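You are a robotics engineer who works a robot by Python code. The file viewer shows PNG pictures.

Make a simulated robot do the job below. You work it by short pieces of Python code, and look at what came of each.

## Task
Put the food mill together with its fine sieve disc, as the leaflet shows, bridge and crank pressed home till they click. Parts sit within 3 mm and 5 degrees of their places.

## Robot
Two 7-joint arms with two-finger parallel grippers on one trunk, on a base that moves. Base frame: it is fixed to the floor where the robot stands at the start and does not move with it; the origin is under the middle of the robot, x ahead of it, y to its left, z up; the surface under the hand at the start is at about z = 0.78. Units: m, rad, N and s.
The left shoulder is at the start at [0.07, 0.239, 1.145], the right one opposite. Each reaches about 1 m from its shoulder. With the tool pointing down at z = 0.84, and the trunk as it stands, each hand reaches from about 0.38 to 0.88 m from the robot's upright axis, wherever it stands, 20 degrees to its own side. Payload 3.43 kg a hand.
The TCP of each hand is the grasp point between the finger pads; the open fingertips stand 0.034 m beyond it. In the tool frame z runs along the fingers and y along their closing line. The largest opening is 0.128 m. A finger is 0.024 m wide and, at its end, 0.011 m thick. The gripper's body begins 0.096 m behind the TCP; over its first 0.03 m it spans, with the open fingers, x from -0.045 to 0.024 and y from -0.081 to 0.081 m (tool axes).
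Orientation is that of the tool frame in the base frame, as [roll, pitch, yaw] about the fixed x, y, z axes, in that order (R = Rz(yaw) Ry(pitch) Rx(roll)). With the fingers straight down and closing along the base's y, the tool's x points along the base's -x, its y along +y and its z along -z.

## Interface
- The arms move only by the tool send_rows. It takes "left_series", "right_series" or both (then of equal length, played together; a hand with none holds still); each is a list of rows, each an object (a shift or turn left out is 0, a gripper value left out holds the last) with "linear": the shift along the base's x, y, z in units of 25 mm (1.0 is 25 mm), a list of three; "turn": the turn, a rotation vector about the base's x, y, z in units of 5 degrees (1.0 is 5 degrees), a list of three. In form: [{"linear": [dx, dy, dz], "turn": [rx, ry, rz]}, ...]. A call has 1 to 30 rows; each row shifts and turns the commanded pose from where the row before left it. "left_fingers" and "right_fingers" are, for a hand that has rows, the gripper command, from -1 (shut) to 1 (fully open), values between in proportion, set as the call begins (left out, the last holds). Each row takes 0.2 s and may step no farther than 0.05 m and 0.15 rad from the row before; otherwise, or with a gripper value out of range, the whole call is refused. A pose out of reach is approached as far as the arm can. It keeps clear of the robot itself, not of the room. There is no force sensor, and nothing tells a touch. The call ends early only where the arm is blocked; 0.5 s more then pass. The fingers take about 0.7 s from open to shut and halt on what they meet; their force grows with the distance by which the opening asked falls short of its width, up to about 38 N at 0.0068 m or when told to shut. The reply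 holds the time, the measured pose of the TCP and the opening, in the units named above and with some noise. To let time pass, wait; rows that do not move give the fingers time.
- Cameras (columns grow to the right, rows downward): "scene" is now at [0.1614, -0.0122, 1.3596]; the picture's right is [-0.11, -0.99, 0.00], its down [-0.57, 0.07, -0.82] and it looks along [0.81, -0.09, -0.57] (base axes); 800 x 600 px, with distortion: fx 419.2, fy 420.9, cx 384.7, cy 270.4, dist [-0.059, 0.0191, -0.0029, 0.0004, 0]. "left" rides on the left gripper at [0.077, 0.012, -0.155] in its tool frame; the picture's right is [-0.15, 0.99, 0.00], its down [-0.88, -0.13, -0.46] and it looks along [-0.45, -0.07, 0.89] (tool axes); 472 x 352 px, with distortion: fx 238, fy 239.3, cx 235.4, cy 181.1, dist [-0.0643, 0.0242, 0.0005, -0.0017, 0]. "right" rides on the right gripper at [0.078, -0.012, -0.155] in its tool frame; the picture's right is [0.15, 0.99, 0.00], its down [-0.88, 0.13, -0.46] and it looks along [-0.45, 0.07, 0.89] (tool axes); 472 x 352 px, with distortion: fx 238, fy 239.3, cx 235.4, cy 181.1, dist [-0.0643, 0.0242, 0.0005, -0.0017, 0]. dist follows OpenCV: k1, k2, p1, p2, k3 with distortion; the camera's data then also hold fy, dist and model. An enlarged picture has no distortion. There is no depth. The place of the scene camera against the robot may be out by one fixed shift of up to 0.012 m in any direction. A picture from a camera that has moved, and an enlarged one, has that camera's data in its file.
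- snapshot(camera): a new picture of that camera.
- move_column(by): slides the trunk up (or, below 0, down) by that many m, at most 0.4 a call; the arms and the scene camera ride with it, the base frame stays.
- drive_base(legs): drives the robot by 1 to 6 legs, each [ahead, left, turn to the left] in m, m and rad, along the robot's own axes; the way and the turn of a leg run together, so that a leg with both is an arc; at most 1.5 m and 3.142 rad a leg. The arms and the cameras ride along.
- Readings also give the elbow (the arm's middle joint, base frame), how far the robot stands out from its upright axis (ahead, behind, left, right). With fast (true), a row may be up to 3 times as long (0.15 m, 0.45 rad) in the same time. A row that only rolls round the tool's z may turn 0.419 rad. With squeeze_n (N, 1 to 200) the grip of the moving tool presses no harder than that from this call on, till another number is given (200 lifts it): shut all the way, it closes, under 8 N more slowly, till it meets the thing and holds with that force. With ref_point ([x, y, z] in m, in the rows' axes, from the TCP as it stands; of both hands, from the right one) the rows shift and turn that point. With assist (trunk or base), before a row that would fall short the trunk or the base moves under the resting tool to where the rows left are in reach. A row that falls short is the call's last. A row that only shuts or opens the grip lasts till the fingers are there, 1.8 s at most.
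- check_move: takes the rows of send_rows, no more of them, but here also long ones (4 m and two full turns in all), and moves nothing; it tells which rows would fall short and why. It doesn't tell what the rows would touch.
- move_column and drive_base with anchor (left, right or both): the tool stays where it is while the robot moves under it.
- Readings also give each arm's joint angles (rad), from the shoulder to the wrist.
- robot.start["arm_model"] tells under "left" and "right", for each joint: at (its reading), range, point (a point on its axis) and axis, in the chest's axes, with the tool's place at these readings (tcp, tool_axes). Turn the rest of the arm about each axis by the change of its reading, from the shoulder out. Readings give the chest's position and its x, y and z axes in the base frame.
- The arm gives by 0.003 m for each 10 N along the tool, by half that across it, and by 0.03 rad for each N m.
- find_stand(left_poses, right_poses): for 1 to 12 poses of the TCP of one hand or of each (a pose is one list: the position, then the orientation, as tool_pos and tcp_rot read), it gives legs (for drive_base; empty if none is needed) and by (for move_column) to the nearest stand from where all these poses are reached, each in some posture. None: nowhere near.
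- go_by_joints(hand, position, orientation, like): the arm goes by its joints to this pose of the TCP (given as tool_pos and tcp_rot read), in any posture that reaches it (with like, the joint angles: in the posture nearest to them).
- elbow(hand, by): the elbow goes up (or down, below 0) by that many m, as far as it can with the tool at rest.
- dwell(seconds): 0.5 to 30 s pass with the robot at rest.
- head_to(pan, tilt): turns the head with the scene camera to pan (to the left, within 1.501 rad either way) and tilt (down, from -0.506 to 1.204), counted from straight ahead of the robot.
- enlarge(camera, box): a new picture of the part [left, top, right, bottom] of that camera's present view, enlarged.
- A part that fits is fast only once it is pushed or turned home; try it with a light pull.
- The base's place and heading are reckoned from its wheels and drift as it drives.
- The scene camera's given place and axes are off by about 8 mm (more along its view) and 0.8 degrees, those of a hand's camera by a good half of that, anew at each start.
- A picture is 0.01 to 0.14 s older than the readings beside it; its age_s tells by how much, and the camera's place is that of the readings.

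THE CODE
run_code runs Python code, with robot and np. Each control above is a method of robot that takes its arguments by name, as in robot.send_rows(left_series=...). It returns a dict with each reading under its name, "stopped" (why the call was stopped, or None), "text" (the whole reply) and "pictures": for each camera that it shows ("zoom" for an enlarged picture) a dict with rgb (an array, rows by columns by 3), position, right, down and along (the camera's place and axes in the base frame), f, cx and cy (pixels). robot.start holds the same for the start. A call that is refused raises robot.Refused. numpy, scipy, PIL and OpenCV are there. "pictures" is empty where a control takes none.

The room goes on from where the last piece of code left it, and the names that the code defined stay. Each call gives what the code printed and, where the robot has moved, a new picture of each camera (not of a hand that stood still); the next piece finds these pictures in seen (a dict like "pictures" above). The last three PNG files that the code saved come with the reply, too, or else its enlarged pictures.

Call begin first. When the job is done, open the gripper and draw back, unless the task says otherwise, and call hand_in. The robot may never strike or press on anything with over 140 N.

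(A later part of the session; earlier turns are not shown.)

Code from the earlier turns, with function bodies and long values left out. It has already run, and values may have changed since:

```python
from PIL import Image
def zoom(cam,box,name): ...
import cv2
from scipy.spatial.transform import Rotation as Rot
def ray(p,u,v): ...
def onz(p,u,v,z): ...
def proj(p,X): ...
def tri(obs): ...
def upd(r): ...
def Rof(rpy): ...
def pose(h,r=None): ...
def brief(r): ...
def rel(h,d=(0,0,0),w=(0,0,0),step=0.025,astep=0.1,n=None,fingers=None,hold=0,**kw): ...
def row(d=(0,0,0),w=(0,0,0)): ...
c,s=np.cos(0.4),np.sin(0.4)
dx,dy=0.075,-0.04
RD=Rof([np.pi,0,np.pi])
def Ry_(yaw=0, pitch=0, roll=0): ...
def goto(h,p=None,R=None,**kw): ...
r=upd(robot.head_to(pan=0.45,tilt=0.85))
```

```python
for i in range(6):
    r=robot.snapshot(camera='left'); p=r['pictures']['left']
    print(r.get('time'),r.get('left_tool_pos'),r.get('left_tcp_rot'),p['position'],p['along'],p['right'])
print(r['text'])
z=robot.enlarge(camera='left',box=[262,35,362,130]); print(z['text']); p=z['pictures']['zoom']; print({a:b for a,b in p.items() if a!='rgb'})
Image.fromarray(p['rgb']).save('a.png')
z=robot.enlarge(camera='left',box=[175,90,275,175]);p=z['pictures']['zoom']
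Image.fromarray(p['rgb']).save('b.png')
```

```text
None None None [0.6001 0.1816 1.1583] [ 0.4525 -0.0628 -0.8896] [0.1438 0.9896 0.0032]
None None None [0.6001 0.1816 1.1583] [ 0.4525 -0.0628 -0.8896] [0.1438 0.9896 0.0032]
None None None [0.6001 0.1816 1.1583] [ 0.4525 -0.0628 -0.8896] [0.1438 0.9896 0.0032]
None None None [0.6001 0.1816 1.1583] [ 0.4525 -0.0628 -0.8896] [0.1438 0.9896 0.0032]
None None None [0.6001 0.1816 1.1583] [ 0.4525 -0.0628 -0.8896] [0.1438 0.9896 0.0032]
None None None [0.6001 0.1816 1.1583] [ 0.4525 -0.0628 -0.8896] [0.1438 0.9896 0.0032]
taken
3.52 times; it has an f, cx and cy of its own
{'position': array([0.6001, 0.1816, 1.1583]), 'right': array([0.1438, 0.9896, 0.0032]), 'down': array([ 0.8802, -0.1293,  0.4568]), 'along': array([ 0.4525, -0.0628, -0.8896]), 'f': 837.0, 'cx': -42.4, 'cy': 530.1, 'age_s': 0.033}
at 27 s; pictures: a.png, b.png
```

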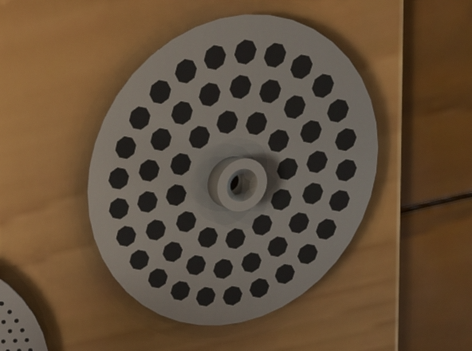

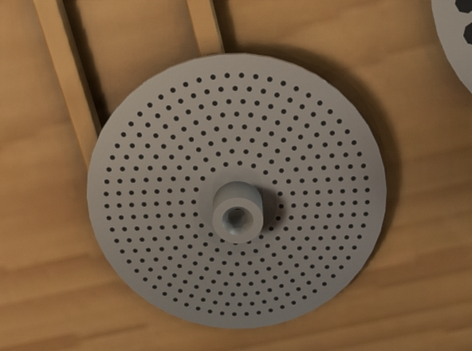

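```python
def camR(p):
    M=np.stack([p['right'],p['down'],p['along']],1); U,_,Vt=np.linalg.svd(M); return U@Vt
PAIRS=[]
for i in range(8):
    r=upd(robot.dwell(seconds=0.5)); p=robot.snapshot(camera='left')['pictures']['left']
    t,R=pose('left'); PAIRS.append((t,R,np.array(p['position']),camR(p)))
    print(t,r['left_tcp_rot'],p['position'],p['along'],R.T@(p['position']-t))
```

```text
[0.6791 0.169  1.0011] [3.138, 0.001, -3.139] [0.6001 0.1816 1.1583] [ 0.4525 -0.0629 -0.8896] [ 0.0788  0.0134 -0.1572]
[0.6791 0.169  1.0011] [3.138, 0.001, -3.139] [0.6001 0.1816 1.1584] [ 0.4525 -0.0629 -0.8896] [ 0.0788  0.0134 -0.1573]
[0.6791 0.169  1.0012] [3.138, 0.001, -3.139] [0.6001 0.1816 1.1584] [ 0.4525 -0.0629 -0.8896] [ 0.0788  0.0134 -0.1572]
[0.6791 0.169  1.0012] [3.138, 0.001, -3.139] [0.6001 0.1816 1.1584] [ 0.4525 -0.0629 -0.8896] [ 0.0788  0.0134 -0.1572]
[0.6791 0.169  1.0012] [3.138, 0.001, -3.139] [0.6001 0.1816 1.1584] [ 0.4525 -0.0629 -0.8896] [ 0.0788  0.0134 -0.1572]
[0.6791 0.169  1.0012] [3.138, 0.001, -3.139] [0.6001 0.1816 1.1584] [ 0.4525 -0.0629 -0.8896] [ 0.0788  0.0134 -0.1572]
[0.6791 0.169  1.0012] [3.138, 0.001, -3.139] [0.6001 0.1816 1.1584] [ 0.4525 -0.0628 -0.8896] [ 0.0788  0.0134 -0.1572]
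[0.6791 0.169  1.0012] [3.138, 0.001, -3.139] [0.6001 0.1816 1.1584] [ 0.4525 -0.0628 -0.8896] [ 0.0788  0.0134 -0.1572]
at 31 s; pictures: scene
```

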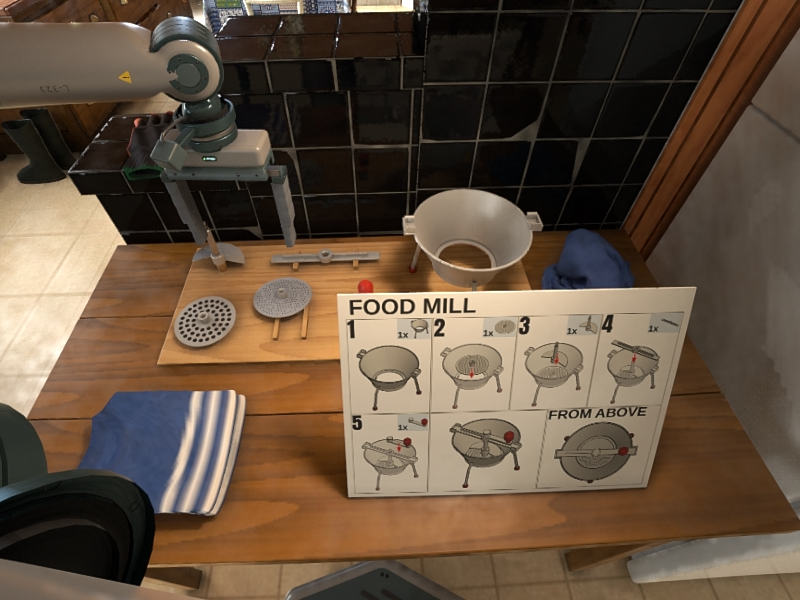

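```python
def zoom_at(cam,X,half=0.07,name=None,base=None,minw=None):
    p=base or robot.snapshot(camera=cam)['pictures'][cam]
    H,W=p['rgb'].shape[:2]
    u,v=proj(p,X)[0]; dist=(np.array(X)-p['position'])@p['along']
    hh=max(p['f']*half/dist,H/12+0.5); hw=hh*W/H
    hh=min(hh,H/2);hw=min(hw,W/2)
    u=np.clip(u,hw,W-hw); v=np.clip(v,hh,H-hh)
    z=robot.enlarge(camera=cam,box=[int(round(u-hw)),int(round(v-hh)),int(round(u+hw)),int(round(v+hh))])['pictures']['zoom']
    if name: Image.fromarray(z['rgb']).save(name)
    return z
def montage(ims,name,cols=3,scale=1):
    h=max(i.shape[0] for i in ims);w=max(i.shape[1] for i in ims);rows=-(-len(ims)//cols)
    M=np.zeros((rows*h,cols*w,3),np.uint8)
    for k,i in enumerate(ims): M[(k//cols)*h:(k//cols)*h+i.shape[0],(k%cols)*w:(k%cols)*w+i.shape[1]]=i
    if scale!=1: M=cv2.resize(M,None,fx=scale,fy=scale,interpolation=cv2.INTER_CUBIC if scale>1 else cv2.INTER_AREA)
    Image.fromarray(M).save(name)
CC=onz(seen['left'],312,82,0.78); print(CC)
CAL=[]
def calview(yaw,pitch,roll,off,dist):
    R=Ry_(yaw,pitch,roll)
    p=CC-R@np.array([off[0],off[1],dist])
    assert p[2]>0.90
    r=goto('left',p,R,step=0.03,astep=0.12)
    r=upd(robot.dwell(seconds=0.6))
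    t,Rm=pose('left')
    full=robot.snapshot(camera='left')['pictures']['left']
    z=zoom_at('left',CC,0.07,base=full)
    CAL.append(dict(t=t,R=Rm,z=z,full=full,cmd=(p,R),q=r['left_joint angles'],chest=r['chest position']))
    PAIRS.append((t,Rm,np.array(z['position']),camR(z)))
    print((yaw,pitch,roll),p,t-p,Rm.T@(z['position']-t),r['left_joint angles'],r['chest position'])
for a in [(0,0,0,(0,0),0.20),(0,0,0,(0,0),0.14),(-35,0,0,(0,0),0.17),(40,0,0,(0.0,0),0.17),(85,0,0,(0,0),0.17),(130,0,0,(0,0),0.17)]:
    calview(*a)
montage([c['z']['rgb'] for c in CAL],'a.png')
```

```text
[0.645  0.2924 0.78  ]
(0, 0, 0) [0.645  0.2924 0.98  ] [-0.002   0.003  -0.0005] [ 0.0783  0.013  -0.1546] [1.911, 1.655, -1.967, 2.143, -1.628, 1.536, -2.225] [0.0761, -0.0408, 1.2441]
(0, 0, 0) [0.645  0.2924 0.92  ] [-0.0014 -0.0016 -0.0018] [ 0.0777  0.0128 -0.156 ] [1.794, 1.62, -2.047, 2.119, -1.716, 1.358, -2.211] [0.0761, -0.0409, 1.2441]
(-35, 0, 0) [0.645  0.2924 0.95  ] [ 0.0034 -0.0013  0.0035] [ 0.0797  0.0116 -0.1545] [1.798, 1.627, -1.944, 2.121, -1.655, 1.452, -2.834] [0.0761, -0.0408, 1.2441]
(40, 0, 0) [0.645  0.2924 0.95  ] [ 0.0012  0.0021 -0.0004] [ 0.0776  0.0122 -0.1552] [1.703, 1.632, -1.866, 2.126, -1.665, 1.438, -1.52] [0.0761, -0.0408, 1.2441]
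(85, 0, 0) [0.645  0.2924 0.95  ] [-0.     -0.0017  0.0008] [ 0.0764  0.0126 -0.1554] [1.653, 1.627, -1.819, 2.129, -1.662, 1.435, -0.728] [0.0761, -0.0408, 1.2441]
(130, 0, 0) [0.645  0.2924 0.95  ] [-0.0005  0.0003 -0.    ] [ 0.0743  0.0114 -0.1552] [1.604, 1.632, -1.773, 2.133, -1.663, 1.429, 0.049] [0.0761, -0.0408, 1.2441]
at 46 s; pictures: scene, left, a.png
```

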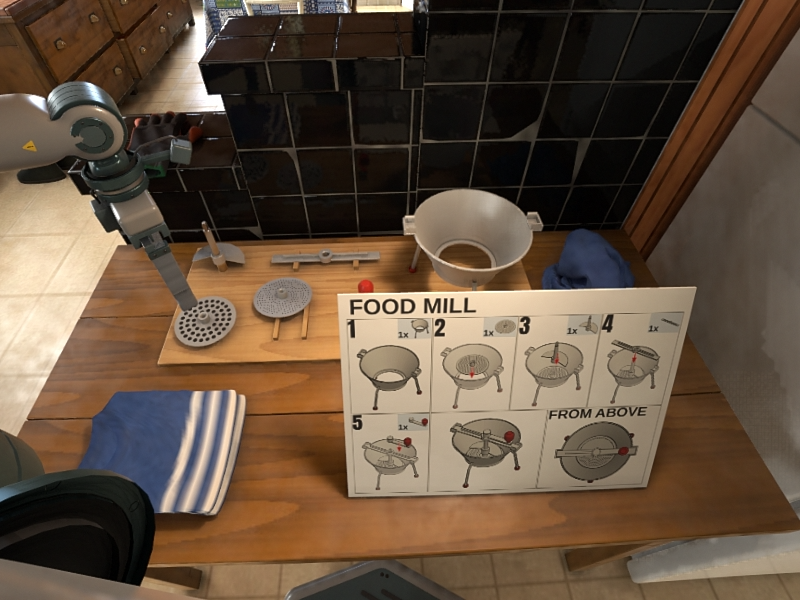

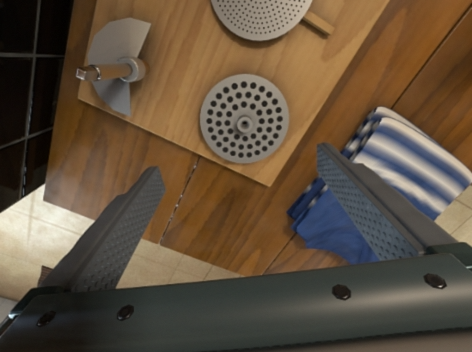

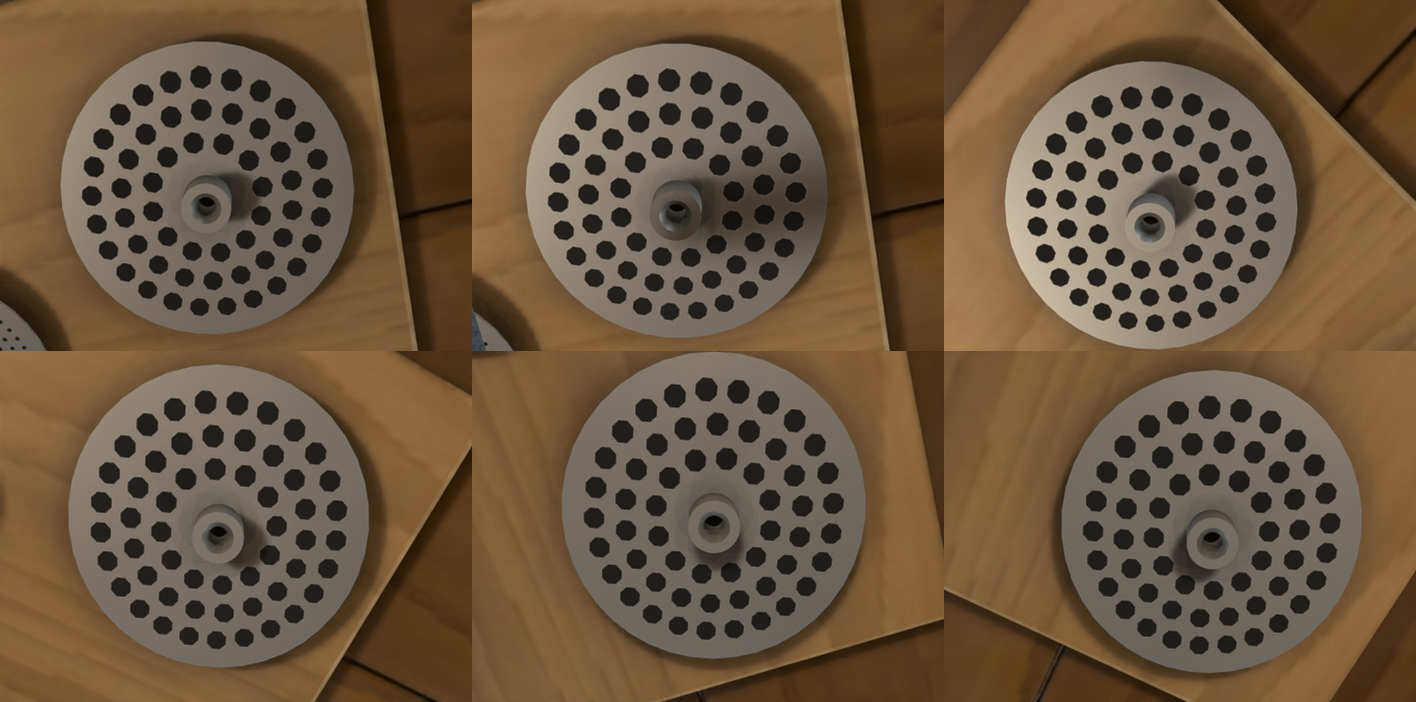

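```python
for a in [(90,-22,0,(0,0),0.17),(90,20,0,(0,0),0.17),(45,0,15,(0,0.0),0.18),(0,0,22,(0,0),0.17),(0,0,-22,(0,0),0.17),(0,-15,0,(0,0),0.17),(0,10,0,(0.0,0),0.17),(0,0,0,(-0.04,0.0),0.24),(0,0,0,(0.06,0.07),0.2),(0,0,0,(0.06,-0.07),0.2)]:
    calview(*a)
montage([c['z']['rgb'] for c in CAL[6:]],'a.png',cols=4,scale=0.7)
```

```text
(90, -22, 0) [0.645  0.2287 0.9376] [-0.0003  0.0002 -0.    ] [ 0.0756  0.0132 -0.1537] [1.55, 1.281, -1.826, 2.192, -1.826, 1.724, -0.216] [0.0774, -0.0407, 1.2484]
(90, 20, 0) [0.645  0.3505 0.9397] [-0.002   0.0003  0.0009] [ 0.0767  0.0127 -0.155 ] [1.635, 1.829, -1.829, 1.915, -1.33, 1.225, -1.14] [0.0759, -0.0406, 1.2378]
(45, 0, 15) [0.678  0.2595 0.9539] [ 0.0024  0.0002 -0.0005] [ 0.0801  0.0117 -0.1544] [1.588, 1.365, -1.745, 1.941, -1.573, 1.679, -1.358] [0.0781, -0.0406, 1.2375]
(0, 0, 22) [0.645  0.2287 0.9376] [-0.0013 -0.0004 -0.0001] [ 0.0781  0.0121 -0.1541] [1.593, 1.283, -1.859, 2.197, -1.81, 1.721, -1.792] [0.0767, -0.0414, 1.2398]
(0, 0, -22) [0.645  0.3561 0.9376] [ 0.0003 -0.0008 -0.0024] [ 0.0787  0.012  -0.1566] [1.621, 1.824, -1.831, 1.88, -1.293, 1.215, -2.751] [0.0758, -0.0414, 1.2363]
(0, -15, 0) [0.601  0.2924 0.9442] [ 0.0006 -0.0018  0.0028] [ 0.0792  0.0133 -0.1541] [1.529, 1.803, -1.791, 2.423, -2.002, 1.26, -2.032] [0.0761, -0.0409, 1.2444]
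(0, 10, 0) [0.6746 0.2924 0.9474] [-0.0023  0.0036 -0.0001] [ 0.0776  0.0106 -0.1556] [1.527, 1.508, -1.703, 1.906, -1.506, 1.529, -2.335] [0.0769, -0.0417, 1.2441]
(0, 0, 0) [0.605  0.2924 1.02  ] [-0.001  -0.0026 -0.0016] [ 0.0782  0.0134 -0.1558] [1.618, 1.7, -1.564, 2.262, -1.543, 1.62, -2.161] [0.0767, -0.0412, 1.2409]
(0, 0, 0) [0.705  0.2224 0.98  ] [0.0009 0.0004 0.0002] [ 0.0787  0.0108 -0.1553] [1.522, 1.41, -1.609, 1.998, -1.614, 1.491, -2.133] [0.0763, -0.0419, 1.2512]
(0, 0, 0) [0.705  0.3624 0.98  ] [-0.      0.0017  0.0001] [ 0.0786  0.0115 -0.1556] [1.496, 1.635, -1.574, 1.864, -1.59, 1.494, -2.494] [0.0761, -0.0411, 1.2449]
at 70 s; pictures: scene, left, a.png
```

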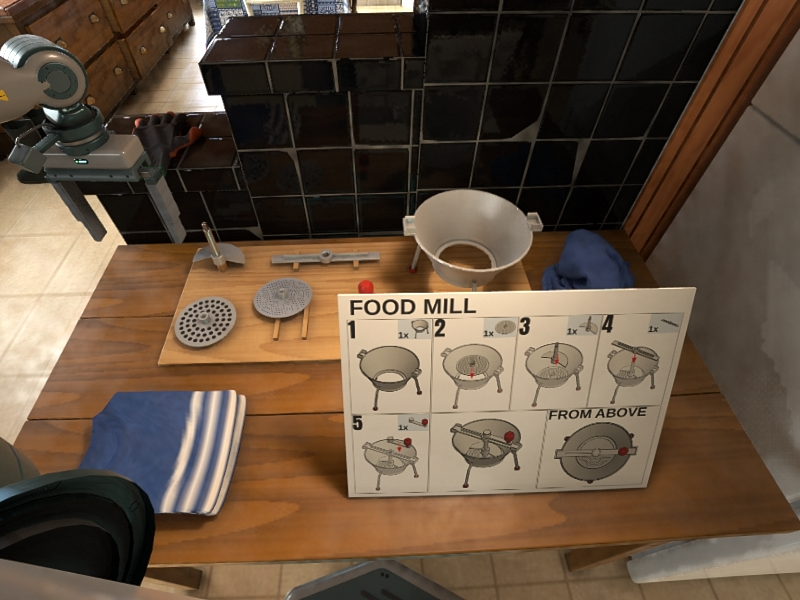

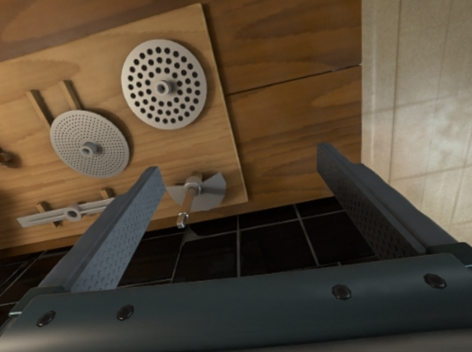

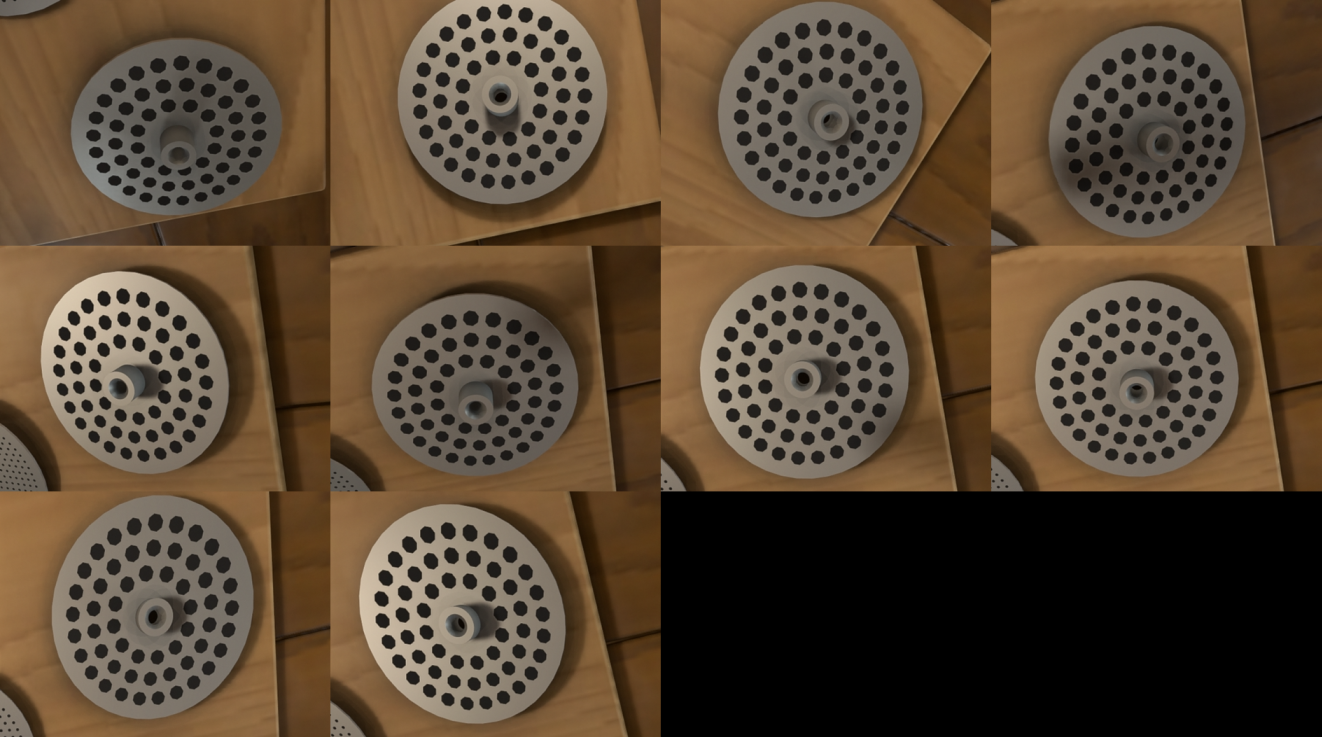

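```python
from scipy.optimize import least_squares
from scipy import ndimage as ndi
def holes(z,ks=41,amin=60,amax=900,thr=0.62):
    g=cv2.cvtColor(z['rgb'],cv2.COLOR_RGB2GRAY).astype(np.float32)
    g=cv2.GaussianBlur(g,(0,0),0.7)
    bg=cv2.morphologyEx(g,cv2.MORPH_CLOSE,cv2.getStructuringElement(cv2.MORPH_ELLIPSE,(ks,ks)))
    m=(g/bg<thr)
    lab,n=ndi.label(m); out=[]
    for i,sl in enumerate(ndi.find_objects(lab)):
        mk=lab[sl]==i+1; a=mk.sum()
        if a<amin or a>amax: continue
        if a/mk.size<0.6: continue
        h,w=mk.shape
        if max(h,w)/min(h,w)>2: continue
        if sl[0].start==0 or sl[1].start==0 or sl[0].stop>=g.shape[0] or sl[1].stop>=g.shape[1]: continue
        y,x=ndi.center_of_mass(mk); out.append((x+sl[1].start,y+sl[0].start))
    return np.array(out)
from scipy.spatial import cKDTree
ref=None
for c in CAL:
    uv=holes(c['z']); P=np.array([onz(c['z'],u,v,0.774)[:2] for u,v in uv])
    cen=P.mean(0)
    for _ in range(5):
        rr=np.linalg.norm(P-cen,axis=1); k=(rr>0.037)&(rr<0.052)
        A=np.c_[2*P[k],np.ones(k.sum())]; s=np.linalg.lstsq(A,(P[k]**2).sum(1),rcond=None)[0]; cen=s[:2]; rad=np.sqrt(s[2]+cen@cen)
    Q=(P-cen)/rad; rr=np.linalg.norm(Q,axis=1); k=(rr>0.4)&(rr<1.1)
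    Q=Q[k];uv=uv[k]
    if ref is None: ref=Q.copy(); cen0=cen; rad0=rad
    d,i=cKDTree(ref).query(Q); ok=d<0.08
    c['uv']=uv[ok]; c['id']=i[ok]
    print(len(uv),ok.sum(),cen,round(rad,4),d[ok].mean().round(3))
```

```text
53 53 [0.6531 0.2788] 0.0483 0.0
40 12 [0.6619 0.2806] 0.0448 0.067
51 36 [0.6495 0.2691] 0.0463 0.045
51 36 [0.6494 0.2841] 0.0465 0.045
51 36 [0.6416 0.2875] 0.0467 0.045
53 41 [0.6316 0.2856] 0.0469 0.048
41 9 [0.6422 0.3142] 0.0452 0.066
53 53 [0.6401 0.2773] 0.0485 0.002
53 53 [0.6422 0.291 ] 0.0487 0.001
55 53 [0.6544 0.2915] 0.0493 0.001
55 53 [0.6524 0.2648] 0.0492 0.001
49 34 [0.6637 0.2754] 0.0468 0.045
53 41 [0.647  0.2765] 0.0466 0.048
53 53 [0.6545 0.28  ] 0.0477 0.002
53 53 [0.6438 0.2871] 0.0483 0.001
53 53 [0.6453 0.2695] 0.0484 0.001
at 70 s; pictures: none, as the robot has not moved
```

```python
def ringfit(P):
    best=None
    rng=np.random.default_rng(0)
    for _ in range(1500):
        k=rng.choice(len(P),3,replace=False)
        A=np.c_[2*P[k],np.ones(3)]
        try: s=np.linalg.solve(A,(P[k]**2).sum(1))
        except: continue
        cen=s[:2]; rad=np.sqrt(s[2]+cen@cen)
        if not 0.043<rad<0.053: continue
        inl=np.abs(np.linalg.norm(P-cen,axis=1)-rad)<0.001
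        if best is None or inl.sum()>best.sum(): best=inl
    A=np.c_[2*P[best],np.ones(best.sum())]; s=np.linalg.lstsq(A,(P[best]**2).sum(1),rcond=None)[0]
    return s[:2],np.sqrt(s[2]+s[:2]@s[:2])
ref=None
for c in CAL:
    uv=holes(c['z']); P=np.array([onz(c['z'],u,v,0.774)[:2] for u,v in uv])
    cen,rad=ringfit(P)
    Q=(P-cen)/rad; rr=np.linalg.norm(Q,axis=1); k=(rr>0.4)&(rr<1.1)
    Q=Q[k];uv=uv[k]
    if ref is None: ref=Q.copy(); cen0=cen; rad0=rad
    d,i=cKDTree(ref).query(Q); ok=d<0.03
    c['uv']=uv[ok]; c['id']=i[ok]
    print(len(uv),ok.sum(),cen,round(rad,4),d[ok].mean().round(3))
def pj(Rc,pc,z,X):
    Y=(X-pc)@Rc; return np.stack([z['f']*Y[:,0]/Y[:,2]+z['cx'],z['f']*Y[:,1]/Y[:,2]+z['cy']],1)
Rtc=Rot.from_matrix(np.array([R.T@Rc for t,R,pc,Rc in PAIRS])).mean().as_matrix()
ptc=np.mean([R.T@(pc-t) for t,R,pc,Rc in PAIRS[7:]],0); print(Rtc,ptc)
def fit(mode):
    def res(x,ret=False):
        dR=Rot.from_rotvec(x[:3]).as_matrix(); dp=x[3:6]
        X=np.c_[ref*x[6],np.zeros(len(ref))]@Rot.from_rotvec(x[7:10]).as_matrix().T+x[10:13]
        out=[]
        for c in CAL:
            z=c['z']
            if mode=='cam': Rc=camR(z); pc=np.array(z['position'])
            else: Rc=c['R']@Rtc; pc=c['t']+c['R']@ptc
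            e=pj(Rc@dR,pc+Rc@dp,z,X[c['id']])-c['uv']
            out.append(e/z['f']*0.33*1000)
        return out if ret else np.concatenate(out).ravel()
    s=least_squares(res,np.r_[np.zeros(6),rad0,0,0,0,cen0,0.774],x_scale=0.01)
    print(mode,s.x,np.degrees(s.x[:3]),'rms mm',np.sqrt(np.mean(s.fun**2)))
    print(np.array([np.r_[e.mean(0),e.std(0)] for e in res(s.x,True)]).round(2))
    return s.x
xc=fit('cam'); xt=fit('tool')
```

```text
53 53 [0.6531 0.2788] 0.0483 0.0
55 53 [0.6555 0.2779] 0.0496 0.001
53 53 [0.6497 0.2715] 0.0487 0.001
53 53 [0.6497 0.2865] 0.0488 0.001
53 53 [0.6418 0.29  ] 0.0491 0.001
53 53 [0.6322 0.2878] 0.0489 0.001
55 53 [0.6393 0.3079] 0.05 0.001
53 53 [0.6401 0.2773] 0.0485 0.002
53 53 [0.6422 0.291 ] 0.0487 0.001
55 53 [0.6544 0.2915] 0.0493 0.001
55 53 [0.6524 0.2648] 0.0492 0.001
53 53 [0.6635 0.2778] 0.0494 0.001
53 53 [0.6477 0.2787] 0.0487 0.001
53 53 [0.6545 0.28  ] 0.0477 0.002
53 53 [0.6438 0.2871] 0.0483 0.001
53 53 [0.6453 0.2695] 0.0484 0.001
[[-0.1461 -0.8806 -0.4508]
 [ 0.9893 -0.1299 -0.0667]
 [ 0.0001 -0.4557  0.8901]] [ 0.0779  0.0123 -0.1552]
cam [-0.0148 -0.0073  0.0061 -0.0002 -0.0098  0.0061  0.0431 -0.0011 -0.0072
 -0.0093  0.6409  0.2796  0.8042] [-0.8489 -0.4199  0.347 ] rms mm 0.7032909453394279
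[[-0.61 -1.    0.09  0.09]
 [-0.25 -0.64  0.04  0.07]
 [ 0.41  0.75  0.05  0.09]
 [-0.47 -0.26  0.06  0.03]
 [ 0.79  0.24  0.11  0.22]
 [ 0.4  -1.    0.06  0.08]
 [-1.15 -0.53  0.16  0.2 ]
 [-0.12  0.95  0.06  0.09]
 [ 1.84  1.49  0.03  0.15]
 [-0.01 -0.51  0.05  0.04]
 [ 0.08  1.2   0.08  0.27]
 [ 0.22  0.16  0.1   0.05]
 [-0.71 -0.48  0.07  0.06]
 [-0.13 -0.15  0.04  0.02]
 [-0.26 -0.07  0.14  0.15]
 [ 0.02 -0.14  0.04  0.05]]
tool [-0.0073 -0.0065 -0.0032 -0.0007 -0.0065  0.0061  0.0431 -0.0007 -0.0017
 -0.0002  0.6422  0.2787  0.8054] [-0.4156 -0.3703 -0.1816] rms mm 0.6964633986219664
[[ 0.27 -0.17  0.07  0.1 ]
 [ 0.73  0.31  0.09  0.08]
 [-0.02 -0.42  0.05  0.06]
 [-0.41 -0.9   0.08  0.05]
 [ 0.32  0.42  0.09  0.17]
 [ 0.26  0.25  0.04  0.11]
 [-0.58  0.04  0.13  0.17]
 [-0.16  0.24  0.06  0.07]
 [ 0.11 -1.24  0.15  0.13]
 [ 0.59 -0.38  0.06  0.13]
 [ 0.11  1.58  0.08  0.14]
 [ 0.76 -0.79  0.05  0.03]
 [-1.69  0.79  0.07  0.08]
 [ 1.04  0.32  0.06  0.02]
 [-0.79  0.8   0.13  0.09]
 [-0.33 -0.87  0.06  0.07]]
at 70 s; pictures: none, as the robot has not moved
```

```python
CC=np.array([0.6415,0.279,0.805])
r=goto('left',[0.645,0.28,0.98],RD)
for i in range(8):
    r=upd(robot.send_rows(left_series=[{'linear':[0,0,0]}])); 
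    z=robot.enlarge(camera='left',box=[170,60,290,150])['pictures']['zoom']
    uv=holes(z)
    print(r['time'],r['left_tool_pos'],r['left_tcp_rot'],z['position'],z['along'],len(uv),uv.mean(0),r['left_joint angles'],r['chest position'])
```

```text
71.6 [0.6442, 0.2822, 0.9811] [3.14, 0.0, 3.141] [0.5663 0.2921 1.1352] [ 0.4501 -0.0667 -0.8905] 49 [254.2032 234.0673] [1.456, 1.613, -1.541, 2.15, -1.614, 1.497, -2.183] [0.076, -0.0412, 1.2449]
71.9 [0.6442, 0.2821, 0.981] [3.14, -0.002, 3.141] [0.5663 0.2921 1.1352] [ 0.4496 -0.0669 -0.8907] 49 [254.4719 234.2958] [1.456, 1.613, -1.541, 2.15, -1.614, 1.497, -2.185] [0.076, -0.0413, 1.2449]
72.2 [0.6442, 0.2822, 0.981] [3.14, -0.002, 3.141] [0.5664 0.2922 1.1351] [ 0.4496 -0.0669 -0.8908] 49 [254.2807 234.2489] [1.456, 1.613, -1.541, 2.15, -1.614, 1.497, -2.185] [0.076, -0.0413, 1.2449]
72.5 [0.6442, 0.2822, 0.981] [3.14, -0.002, 3.141] [0.5664 0.2922 1.1352] [ 0.4496 -0.0669 -0.8907] 49 [254.2481 234.2256] [1.456, 1.613, -1.541, 2.15, -1.614, 1.497, -2.185] [0.076, -0.0413, 1.2449]
72.8 [0.6442, 0.2822, 0.981] [3.14, -0.002, 3.141] [0.5664 0.2922 1.1352] [ 0.4496 -0.0669 -0.8907] 49 [254.2411 234.2114] [1.456, 1.613, -1.541, 2.15, -1.614, 1.497, -2.185] [0.076, -0.0413, 1.2449]
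73.1 [0.6442, 0.2822, 0.981] [3.14, -0.002, 3.141] [0.5664 0.2922 1.1352] [ 0.4497 -0.0669 -0.8907] 49 [254.234  234.1892] [1.456, 1.613, -1.541, 2.15, -1.614, 1.497, -2.185] [0.076, -0.0413, 1.2449]
73.4 [0.6442, 0.2822, 0.981] [3.14, -0.002, 3.141] [0.5664 0.2922 1.1352] [ 0.4497 -0.0669 -0.8907] 49 [254.2221 234.1899] [1.456, 1.613, -1.541, 2.15, -1.614, 1.497, -2.185] [0.076, -0.0413, 1.2449]
73.7 [0.6442, 0.2822, 0.981] [3.14, -0.002, 3.141] [0.5664 0.2922 1.1352] [ 0.4497 -0.0669 -0.8907] 49 [254.2125 234.2204] [1.456, 1.613, -1.541, 2.15, -1.614, 1.497, -2.185] [0.076, -0.0413, 1.2449]
at 74 s; pictures: scene, left, 145_zoom.png, 147_zoom.png, 149_zoom.png
```

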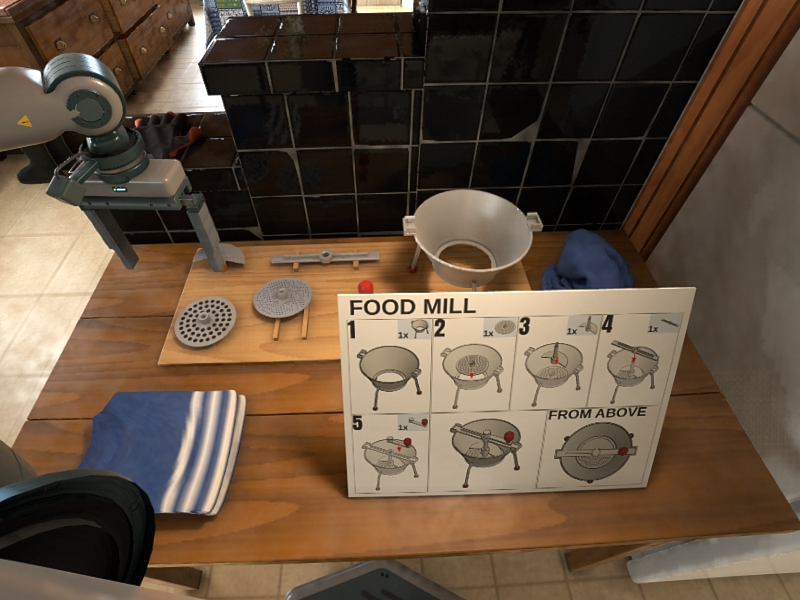

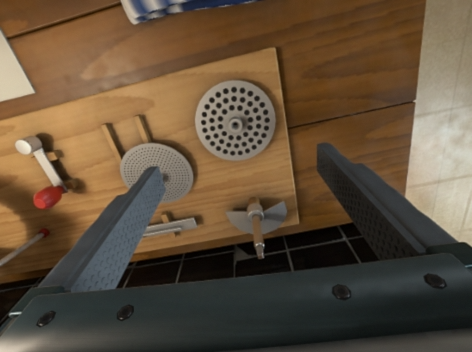

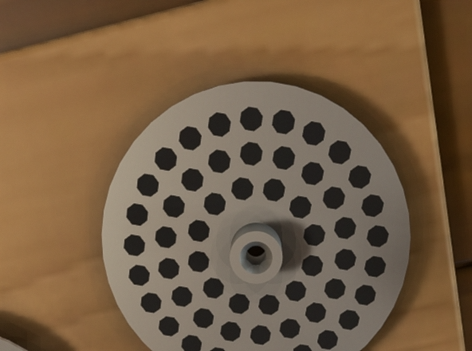

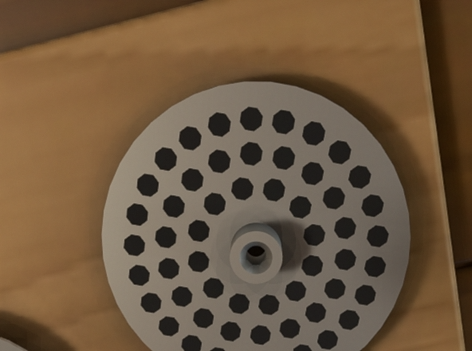

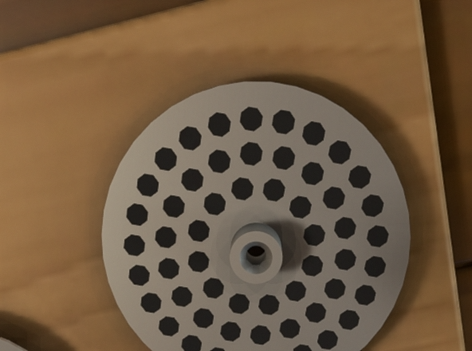

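```python
CMD={'p':pose('left')[0].copy(),'R':RD.copy()}
LOG=[]
def mv(p=None,R=None,d=None,step=0.025,astep=0.1,n=None,fingers=None,hold=0,log=True,**kw):
    if d is None: d=np.zeros(3) if p is None else np.array(p,float)-CMD['p']
    d=np.array(d,float)
    w=np.zeros(3) if R is None else Rot.from_matrix(R@CMD['R'].T).as_rotvec()
    r=rel('left',d,w,step=step,astep=astep,n=n,fingers=fingers,hold=hold,**kw)
    CMD['p']=CMD['p']+d; CMD['R']=Rot.from_rotvec(w).as_matrix()@CMD['R']
    t,Rm=pose('left'); e=t-CMD['p']; ew=Rot.from_matrix(Rm@CMD['R'].T).as_rotvec()
    LOG.append((CMD['p'].copy(),CMD['R'].copy(),t,Rm))
    if log: print('cmd',CMD['p'],'err mm',(e*1000).round(1),'deg',np.degrees(ew).round(2),'grip',r['left_grip_width'],'' if not r['stopped'] else r['stopped'])
    if np.linalg.norm(e)>0.006 or r['stopped']: print('!!! OFF',r['text'])
    return r
CAL2=[]
def calview2(yaw,pitch,roll,off,dist):
    R=Ry_(yaw,pitch,roll)
    p=CC-R@np.array([off[0],off[1],dist])
    assert p[2]>0.88
    r=mv(p,R,step=0.03,astep=0.12,hold=2)
    t,Rm=pose('left')
    full=robot.snapshot(camera='left')['pictures']['left']
    z=zoom_at('left',CC+R@np.array([-0.003,0,0.02]),0.075,base=full)
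    CAL2.append(dict(t=t,R=Rm,z=z,full=full,cmd=(CMD['p'].copy(),CMD['R'].copy()),q=r['left_joint angles'],chest=r['chest position']))
    PAIRS.append((t,Rm,np.array(z['position']),camR(z)))
for a in [(0,0,0,(0,0),0.09),(0,0,0,(0.0,0),0.25),(0,0,30,(0,0),0.12),(0,0,-25,(0,0),0.12),(0,-15,0,(0,0),0.10),(-30,0,0,(0,0),0.10),(50,0,0,(0,0),0.10),(90,-30,0,(0,0),0.13),(90,25,0,(0,0),0.13),(130,0,0,(0,0),0.13),(180,0,0,(0,0),0.15),(130,0,0,(0,0),0.22),(60,0,0,(0,0),0.22),(0,0,0,(0,0),0.16)]:
    calview2(*a)
montage([c['z']['rgb'] for c in CAL2],'a.png',cols=5,scale=0.55)
```

```text
cmd [0.6415 0.279  0.895 ] err mm [ 3.2 -2.  -0.2] deg [ 0.09  0.11 -0.03] grip 0.1276 
cmd [0.6415 0.279  1.055 ] err mm [ 0.9 -3.5 -1.5] deg [ 0.09 -0.   -0.03] grip 0.1276 
cmd [0.6415 0.219  0.9089] err mm [-0.2 -3.8 -1. ] deg [ 0.06 -0.11 -0.26] grip 0.1276 
cmd [0.6415 0.3297 0.9138] err mm [ 1.7 -4.9  0.1] deg [-0.13  0.06 -0.15] grip 0.1276 
cmd [0.6156 0.279  0.9016] err mm [ 1.7 -2.9 -0.1] deg [ 0.31 -0.41 -0.12] grip 0.1276 
cmd [0.6415 0.279  0.905 ] err mm [ 2.5 -4.  -0.3] deg [-0.08  0.05 -0.23] grip 0.1276 
cmd [0.6415 0.279  0.905 ] err mm [ 3.7 -1.9  0.8] deg [0.14 0.08 0.11] grip 0.1276 
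cmd [0.6415 0.214  0.9176] err mm [ 1.9 -2.4  1.9] deg [0.37 0.28 0.09] grip 0.1276 
cmd [0.6415 0.3339 0.9228] err mm [ 3.8 -2.1 -1. ] deg [ 0.19  0.34 -0.29] grip 0.1276 
cmd [0.6415 0.279  0.935 ] err mm [ 1.  -1.6  1.9] deg [ 0.51 -0.07  0.15] grip 0.1276 
cmd [0.6415 0.279  0.955 ] err mm [ 3.3 -3.9  0.7] deg [-0.21  0.46 -0.17] grip 0.1276 
cmd [0.6415 0.279  1.025 ] err mm [ 3.9 -3.3  3.4] deg [ 0.04  0.3  -0.25] grip 0.1276 
!!! OFF time: 98.0
left_tool_pos: [0.6454, 0.2757, 1.0284]
left_tcp_rot: [3.138, 0.004, -0.877]
left_grip_width: 0.1276
left_joint angles: [1.072, 1.611, -1.011, 2.152, -1.518, 1.616, 0.091]
left_elbow: [0.4261, 0.5347, 1.2485]
right_tool_pos: [0.1707, -0.4163, 1.2608]
right_tcp_rot: [-3.141, -0.003, 2.722]
right_grip_width: 0.1278
right_joint angles: [2.32, 1.161, -1.278, 2.498, -0.571, 1.845, -1.607]
right_elbow: [0.0154, -0.6918, 1.3779]
left joints allow a turn about the tool's z of: [2.967, -2.793]
trunk travel left (down, up): [-0.719, 0.221]
robot x, y, heading: [0.0741, -0.0412, -0.42]
stands out: [0.482, 0.299, 0.742, 0.691]
chest position: [0.0771, -0.0416, 1.2395]
chest axes: [[0.9136, -0.4065, -0.002], [0.4065, 0.9137, -0.0005], [0.002, -0.0003, 1.0]]
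head pan, tilt: [0.452, 0.852]
cmd [0.6415 0.279  1.025 ] err mm [ 3.1 -2.6  1.1] deg [0.28 0.14 0.08] grip 0.1276 
cmd [0.6415 0.279  0.965 ] err mm [ 3.5 -3.2  0.4] deg [ 0.21 -0.06  0.09] grip 0.1276
at 103 s; pictures: scene, left, a.png
```

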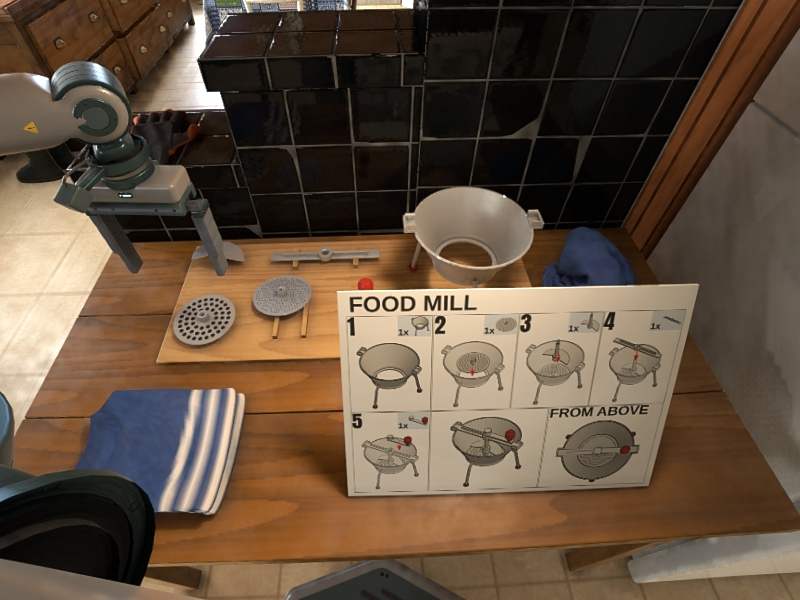

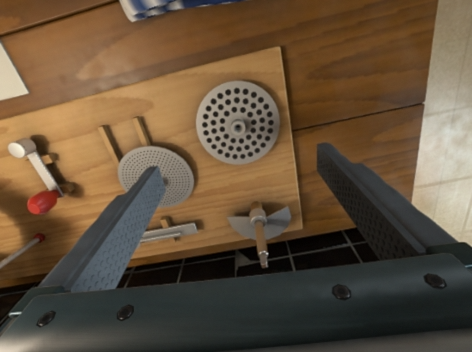

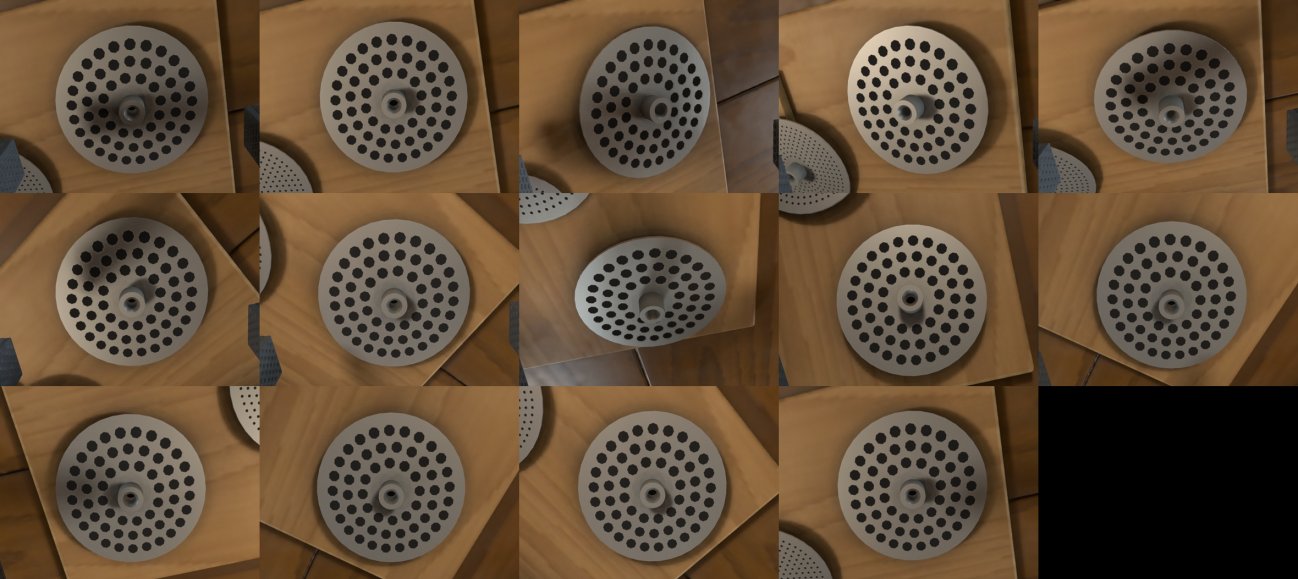

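```python
for c in CAL2:
    uv=holes(c['z'],amin=40); P=np.array([onz(c['z'],u,v,0.799)[:2] for u,v in uv])
    cen,rad=ringfit((P)*1.1); cen/=1.1; rad/=1.1
    Q=(P-cen)/rad; rr=np.linalg.norm(Q,axis=1); k=(rr>0.4)&(rr<1.1)
    Q=Q[k];uv=uv[k]
    d,i=cKDTree(ref).query(Q); ok=d<0.035
    c['uv']=uv[ok]; c['id']=i[ok]
    print(len(uv),ok.sum(),cen,round(rad,4),d[ok].mean().round(3))
# per-view PnP in unit-disc frame
U=np.c_[ref*0.0431,np.zeros(len(ref))]
for c in CAL+CAL2:
    z=c['z']; R0=camR(z); p0=np.array(z['position'])-np.array([0.6415,0.279,0.8])
    f=lambda x:(pj(R0@Rot.from_rotvec(x[:3]).as_matrix(),p0+x[3:],z,U[c['id']])-c['uv']).ravel()
    s=least_squares(f,np.zeros(6),x_scale=0.01,loss='soft_l1',f_scale=0.3)
    c['Rv']=R0@Rot.from_rotvec(s.x[:3]).as_matrix(); c['pv']=p0+s.x[3:]; c['rms']=np.sqrt(np.mean(s.fun**2))
print([round(c['rms'],2) for c in CAL+CAL2])
def fit2(mode,views,show=True):
    def res(x,ret=False):
        dR=Rot.from_rotvec(x[:3]).as_matrix(); dp=x[3:6]
        Rw=Rot.from_rotvec(x[7:10]).as_matrix(); out=[]
        for c in views:
            Rt=Rw@c['Rv']@(Rtc@dR).T; pt=Rw@c['pv']*x[6]+x[10:13]-Rt@(ptc+dp)
            z=c['z']; src=[]
            if 'cam' in mode: Rm=camR(z)@Rtc.T; src.append((np.array(z['position'])-Rm@ptc,Rm))
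            if 'tool' in mode: src.append((c['t'],c['R']))
            if 'cmd' in mode: src.append(c['cmd'])
            t=np.mean([a for a,b in src],0); Rm=Rot.from_matrix(np.array([b for a,b in src])).mean().as_matrix()
            # compare at the disc as seen (vision is sharp there) and in rotation
            Xd=(x[10:13]-pt)@Rt
            out.append(np.r_[(t+Rm@Xd-x[10:13])*1000,Rot.from_matrix(Rm@Rt.T).as_rotvec()*300])
        return np.array(out) if ret else np.concatenate(out)
    s=least_squares(res,np.r_[np.zeros(6),1,0,0,0,0.6415,0.279,0.805],x_scale=0.01)
    e=res(s.x,True); cov=np.linalg.inv(s.jac.T@s.jac)*np.mean(s.fun**2)
    print(mode,'rot deg',np.degrees(s.x[:3]),'dp',s.x[3:6],'scale',s.x[6],'Rw',np.degrees(s.x[7:10]),'C',s.x[10:13],'\n  rms',np.sqrt((e**2).mean(0)),'sd dp',np.sqrt(np.diag(cov))[3:6],'sd rot',np.degrees(np.sqrt(np.diag(cov))[:3]))
    if show: print(e.round(2))
    return s.x
for m in (['cam'],['tool'],['cam','tool']): xx=fit2(m,CAL+CAL2,False)
xm=fit2(['cmd'],CAL2)
```

```text
55 53 [0.6477 0.2806] 0.0455 0.001
53 53 [0.6454 0.2819] 0.0446 0.001
55 53 [0.648  0.2841] 0.0454 0.002
53 53 [0.648  0.2793] 0.0454 0.001
55 53 [0.6491 0.2806] 0.0458 0.001
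53 53 [0.6466 0.2776] 0.0454 0.001
53 53 [0.643  0.2854] 0.0454 0.002
53 53 [0.6404 0.2924] 0.0462 0.002
53 53 [0.6401 0.2837] 0.0451 0.001
53 53 [0.635  0.2834] 0.0452 0.001
55 53 [0.6346 0.2788] 0.0452 0.001
53 53 [0.6364 0.2833] 0.0448 0.001
53 53 [0.6423 0.2855] 0.0449 0.001
53 53 [0.6472 0.2812] 0.045 0.001
[np.float64(0.0), np.float64(0.06), np.float64(0.05), np.float64(0.07), np.float64(0.07), np.float64(0.07), np.float64(0.05), np.float64(0.06), np.float64(0.05), np.float64(0.06), np.float64(0.06), np.float64(0.06), np.float64(0.05), np.float64(0.04), np.float64(0.05), np.float64(0.07), np.float64(0.06), np.float64(0.05), np.float64(0.09), np.float64(0.06), np.float64(0.11), np.float64(0.06), np.float64(0.05), np.float64(0.08), np.float64(0.05), np.float64(0.07), np.float64(0.05), np.float64(0.08), np.float64(0.06), np.float64(0.05)]
['cam'] rot deg [-0.0364 -0.047   0.0605] dp [ 0.0023 -0.0014  0.0083] scale 1.001587043610289 Rw [ 0.0491  0.0254 -0.1146] C [0.6409 0.2798 0.8043] 
  rms [0.6139 0.6334 0.6267 0.5058 0.4164 0.2513] sd dp [0.0002 0.0002 0.0007] sd rot [0.0229 0.0398 0.0653]
['tool'] rot deg [-0.0191 -0.0235  0.0421] dp [ 0.0016 -0.0026  0.008 ] scale 0.9996692479074282 Rw [ 0.0613  0.0446 -0.0967] C [0.642  0.2788 0.8052] 
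  rms [0.609  0.6603 0.5281 0.5444 0.4972 0.2797] sd dp [0.0002 0.0002 0.0008] sd rot [0.0232 0.0403 0.0662]
['cam', 'tool'] rot deg [-0.0278 -0.0353  0.0513] dp [ 0.0019 -0.002   0.0082] scale 1.000626186635282 Rw [ 0.0552  0.035  -0.1056] C [0.6414 0.2793 0.8047] 
  rms [0.4308 0.4704 0.4788 0.49   0.4188 0.2051] sd dp [0.0002 0.0002 0.0006] sd rot [0.0186 0.0323 0.0529]
['cmd'] rot deg [-0.2144  0.0519  0.0411] dp [ 0.0019 -0.0031  0.0096] scale 0.9972988900859123 Rw [ 0.03   -0.1067 -0.0032] C [0.6401 0.2817 0.8042] 
  rms [0.8005 0.9997 1.0637 0.6527 0.6762 0.6344] sd dp [0.0005 0.0004 0.0015] sd rot [0.0481 0.0869 0.1436]
[[ 0.13 -0.47 -0.15 -0.23 -0.92 -0.  ]
 [ 1.96  0.17  1.81 -0.18  0.25 -0.2 ]
 [ 0.86  0.66  1.34  0.63  0.78  0.33]
 [-0.2   2.06  0.41  0.76 -0.08  0.79]
 [ 0.17 -0.41  0.7  -0.54  1.3   0.51]
 [ 0.11  0.3   0.68  0.04 -0.35  0.76]
 [-0.31 -0.42 -1.05  1.17 -0.24 -0.76]
 [ 0.42  0.3  -1.68 -0.38 -0.26 -0.78]
 [-0.9  -0.45  1.44 -0.23  0.57  0.69]
 [ 0.23 -1.46 -1.25 -1.47  0.99 -0.79]
 [-1.39  1.82 -0.38  0.1  -0.43  0.24]
 [-0.47  0.21 -1.34  0.62 -0.82  0.71]
 [ 0.33 -0.84 -0.19  0.33 -0.88 -0.68]
 [-0.94 -1.46 -0.35 -0.61  0.09 -0.84]]
at 103 s; pictures: none, as the robot has not moved
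```

```python
rr=np.linalg.norm(ref,axis=1); ang=np.arctan2(ref[:,1],ref[:,0]); ideal=np.zeros_like(ref)
for lo,hi in [(0.4,0.6),(0.6,0.87),(0.87,1.1)]:
    k=np.where((rr>lo)&(rr<=hi))[0]; n=len(k); ph=np.angle(np.mean(np.exp(1j*n*ang[k])))/n
    a=np.round((ang[k]-ph)/(2*np.pi/n))*2*np.pi/n+ph
    ideal[k]=rr[k].mean()*np.c_[np.cos(a),np.sin(a)]; print(n,rr[k].mean(),ph)
print('dev mm',np.abs(ideal-ref).max()*43)
U=np.c_[ideal*0.0431,np.zeros(len(ref))]
for c in CAL+CAL2:
    z=c['z']; R0=camR(z); p0=np.array(z['position'])-np.array([0.6415,0.279,0.8])
    f=lambda x:(pj(R0@Rot.from_rotvec(x[:3]).as_matrix(),p0+x[3:],z,U[c['id']])-c['uv']).ravel()
    s=least_squares(f,np.zeros(6),x_scale=0.01,loss='soft_l1',f_scale=0.3)
    c['Rv']=R0@Rot.from_rotvec(s.x[:3]).as_matrix(); c['pv']=p0+s.x[3:]; c['rms']=np.sqrt(np.mean(s.fun**2))
print(np.array([c['rms'] for c in CAL+CAL2]))
for m in (['cam'],['tool'],['cam','tool']): xx=fit2(m,CAL+CAL2,False)
# fingers as a check
zf1=zoom('left',[110,140,190,200],'a.png'); zf2=zoom('left',[295,120,375,180],'b.png')
r=mv(fingers=-1,n=1); r=mv(hold=3)
zf3=zoom('left',[198,125,278,185],'c.png')
montage([zf1['rgb'],zf3['rgb'],zf2['rgb']],'c.png')
```

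```text
10 0.4881092957231653 0.13125328526077756
18 0.7440078810840107 -0.09567075413772885
25 0.9999999518687176 0.016055834558139855
dev mm 5.476700591331049
[2.7043 2.7291 2.6592 2.8103 2.8623 2.8088 2.7567 2.8049 2.8589 2.7681
 2.5886 2.4596 2.819  2.6147 2.8916 2.8691 2.4894 2.5233 2.4871 2.3974
 2.2865 2.489  2.5548 2.4888 2.5423 2.5248 2.4864 2.5289 2.5406 2.5035]
['cam'] rot deg [ 0.0597 -0.0259 -0.1091] dp [ 0.0018 -0.0014  0.0083] scale 1.0011587141840326 Rw [-0.0572 -0.0297  0.047 ] C [0.6409 0.2797 0.8042] 
  rms [0.6366 0.6328 0.6854 0.6293 0.4971 0.254 ] sd dp [0.0003 0.0002 0.0008] sd rot [0.025  0.0432 0.071 ]
['tool'] rot deg [ 0.077  -0.0029 -0.1263] dp [ 0.001  -0.0026  0.008 ] scale 0.9992402644081275 Rw [-0.0448 -0.0105  0.0636] C [0.642  0.2787 0.8052] 
  rms [0.6483 0.6517 0.5941 0.568  0.5381 0.3083] sd dp [0.0003 0.0002 0.0008] sd rot [0.0246 0.0424 0.0696]
['cam', 'tool'] rot deg [ 0.0684 -0.0144 -0.1178] dp [ 0.0014 -0.002   0.0082] scale 1.0001975530575395 Rw [-0.051  -0.0201  0.0553] C [0.6415 0.2792 0.8047] 
  rms [0.4738 0.4638 0.5521 0.5687 0.4832 0.2262] sd dp [0.0002 0.0002 0.0007] sd rot [0.0207 0.0357 0.0586]
a.png (351, 472, 3)
b.png (351, 472, 3)
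cmd [0.6415 0.279  0.965 ] err mm [ 3.6 -3.3  0.3] deg [ 0.21 -0.4   0.21] grip 0.0 
cmd [0.6415 0.279  0.965 ] err mm [ 3.5 -3.1  0.3] deg [ 0.21 -0.4   0.21] grip 0.0 
c.png (351, 472, 3)
at 105 s; pictures: scene, left, a.png, b.png, c.png
```

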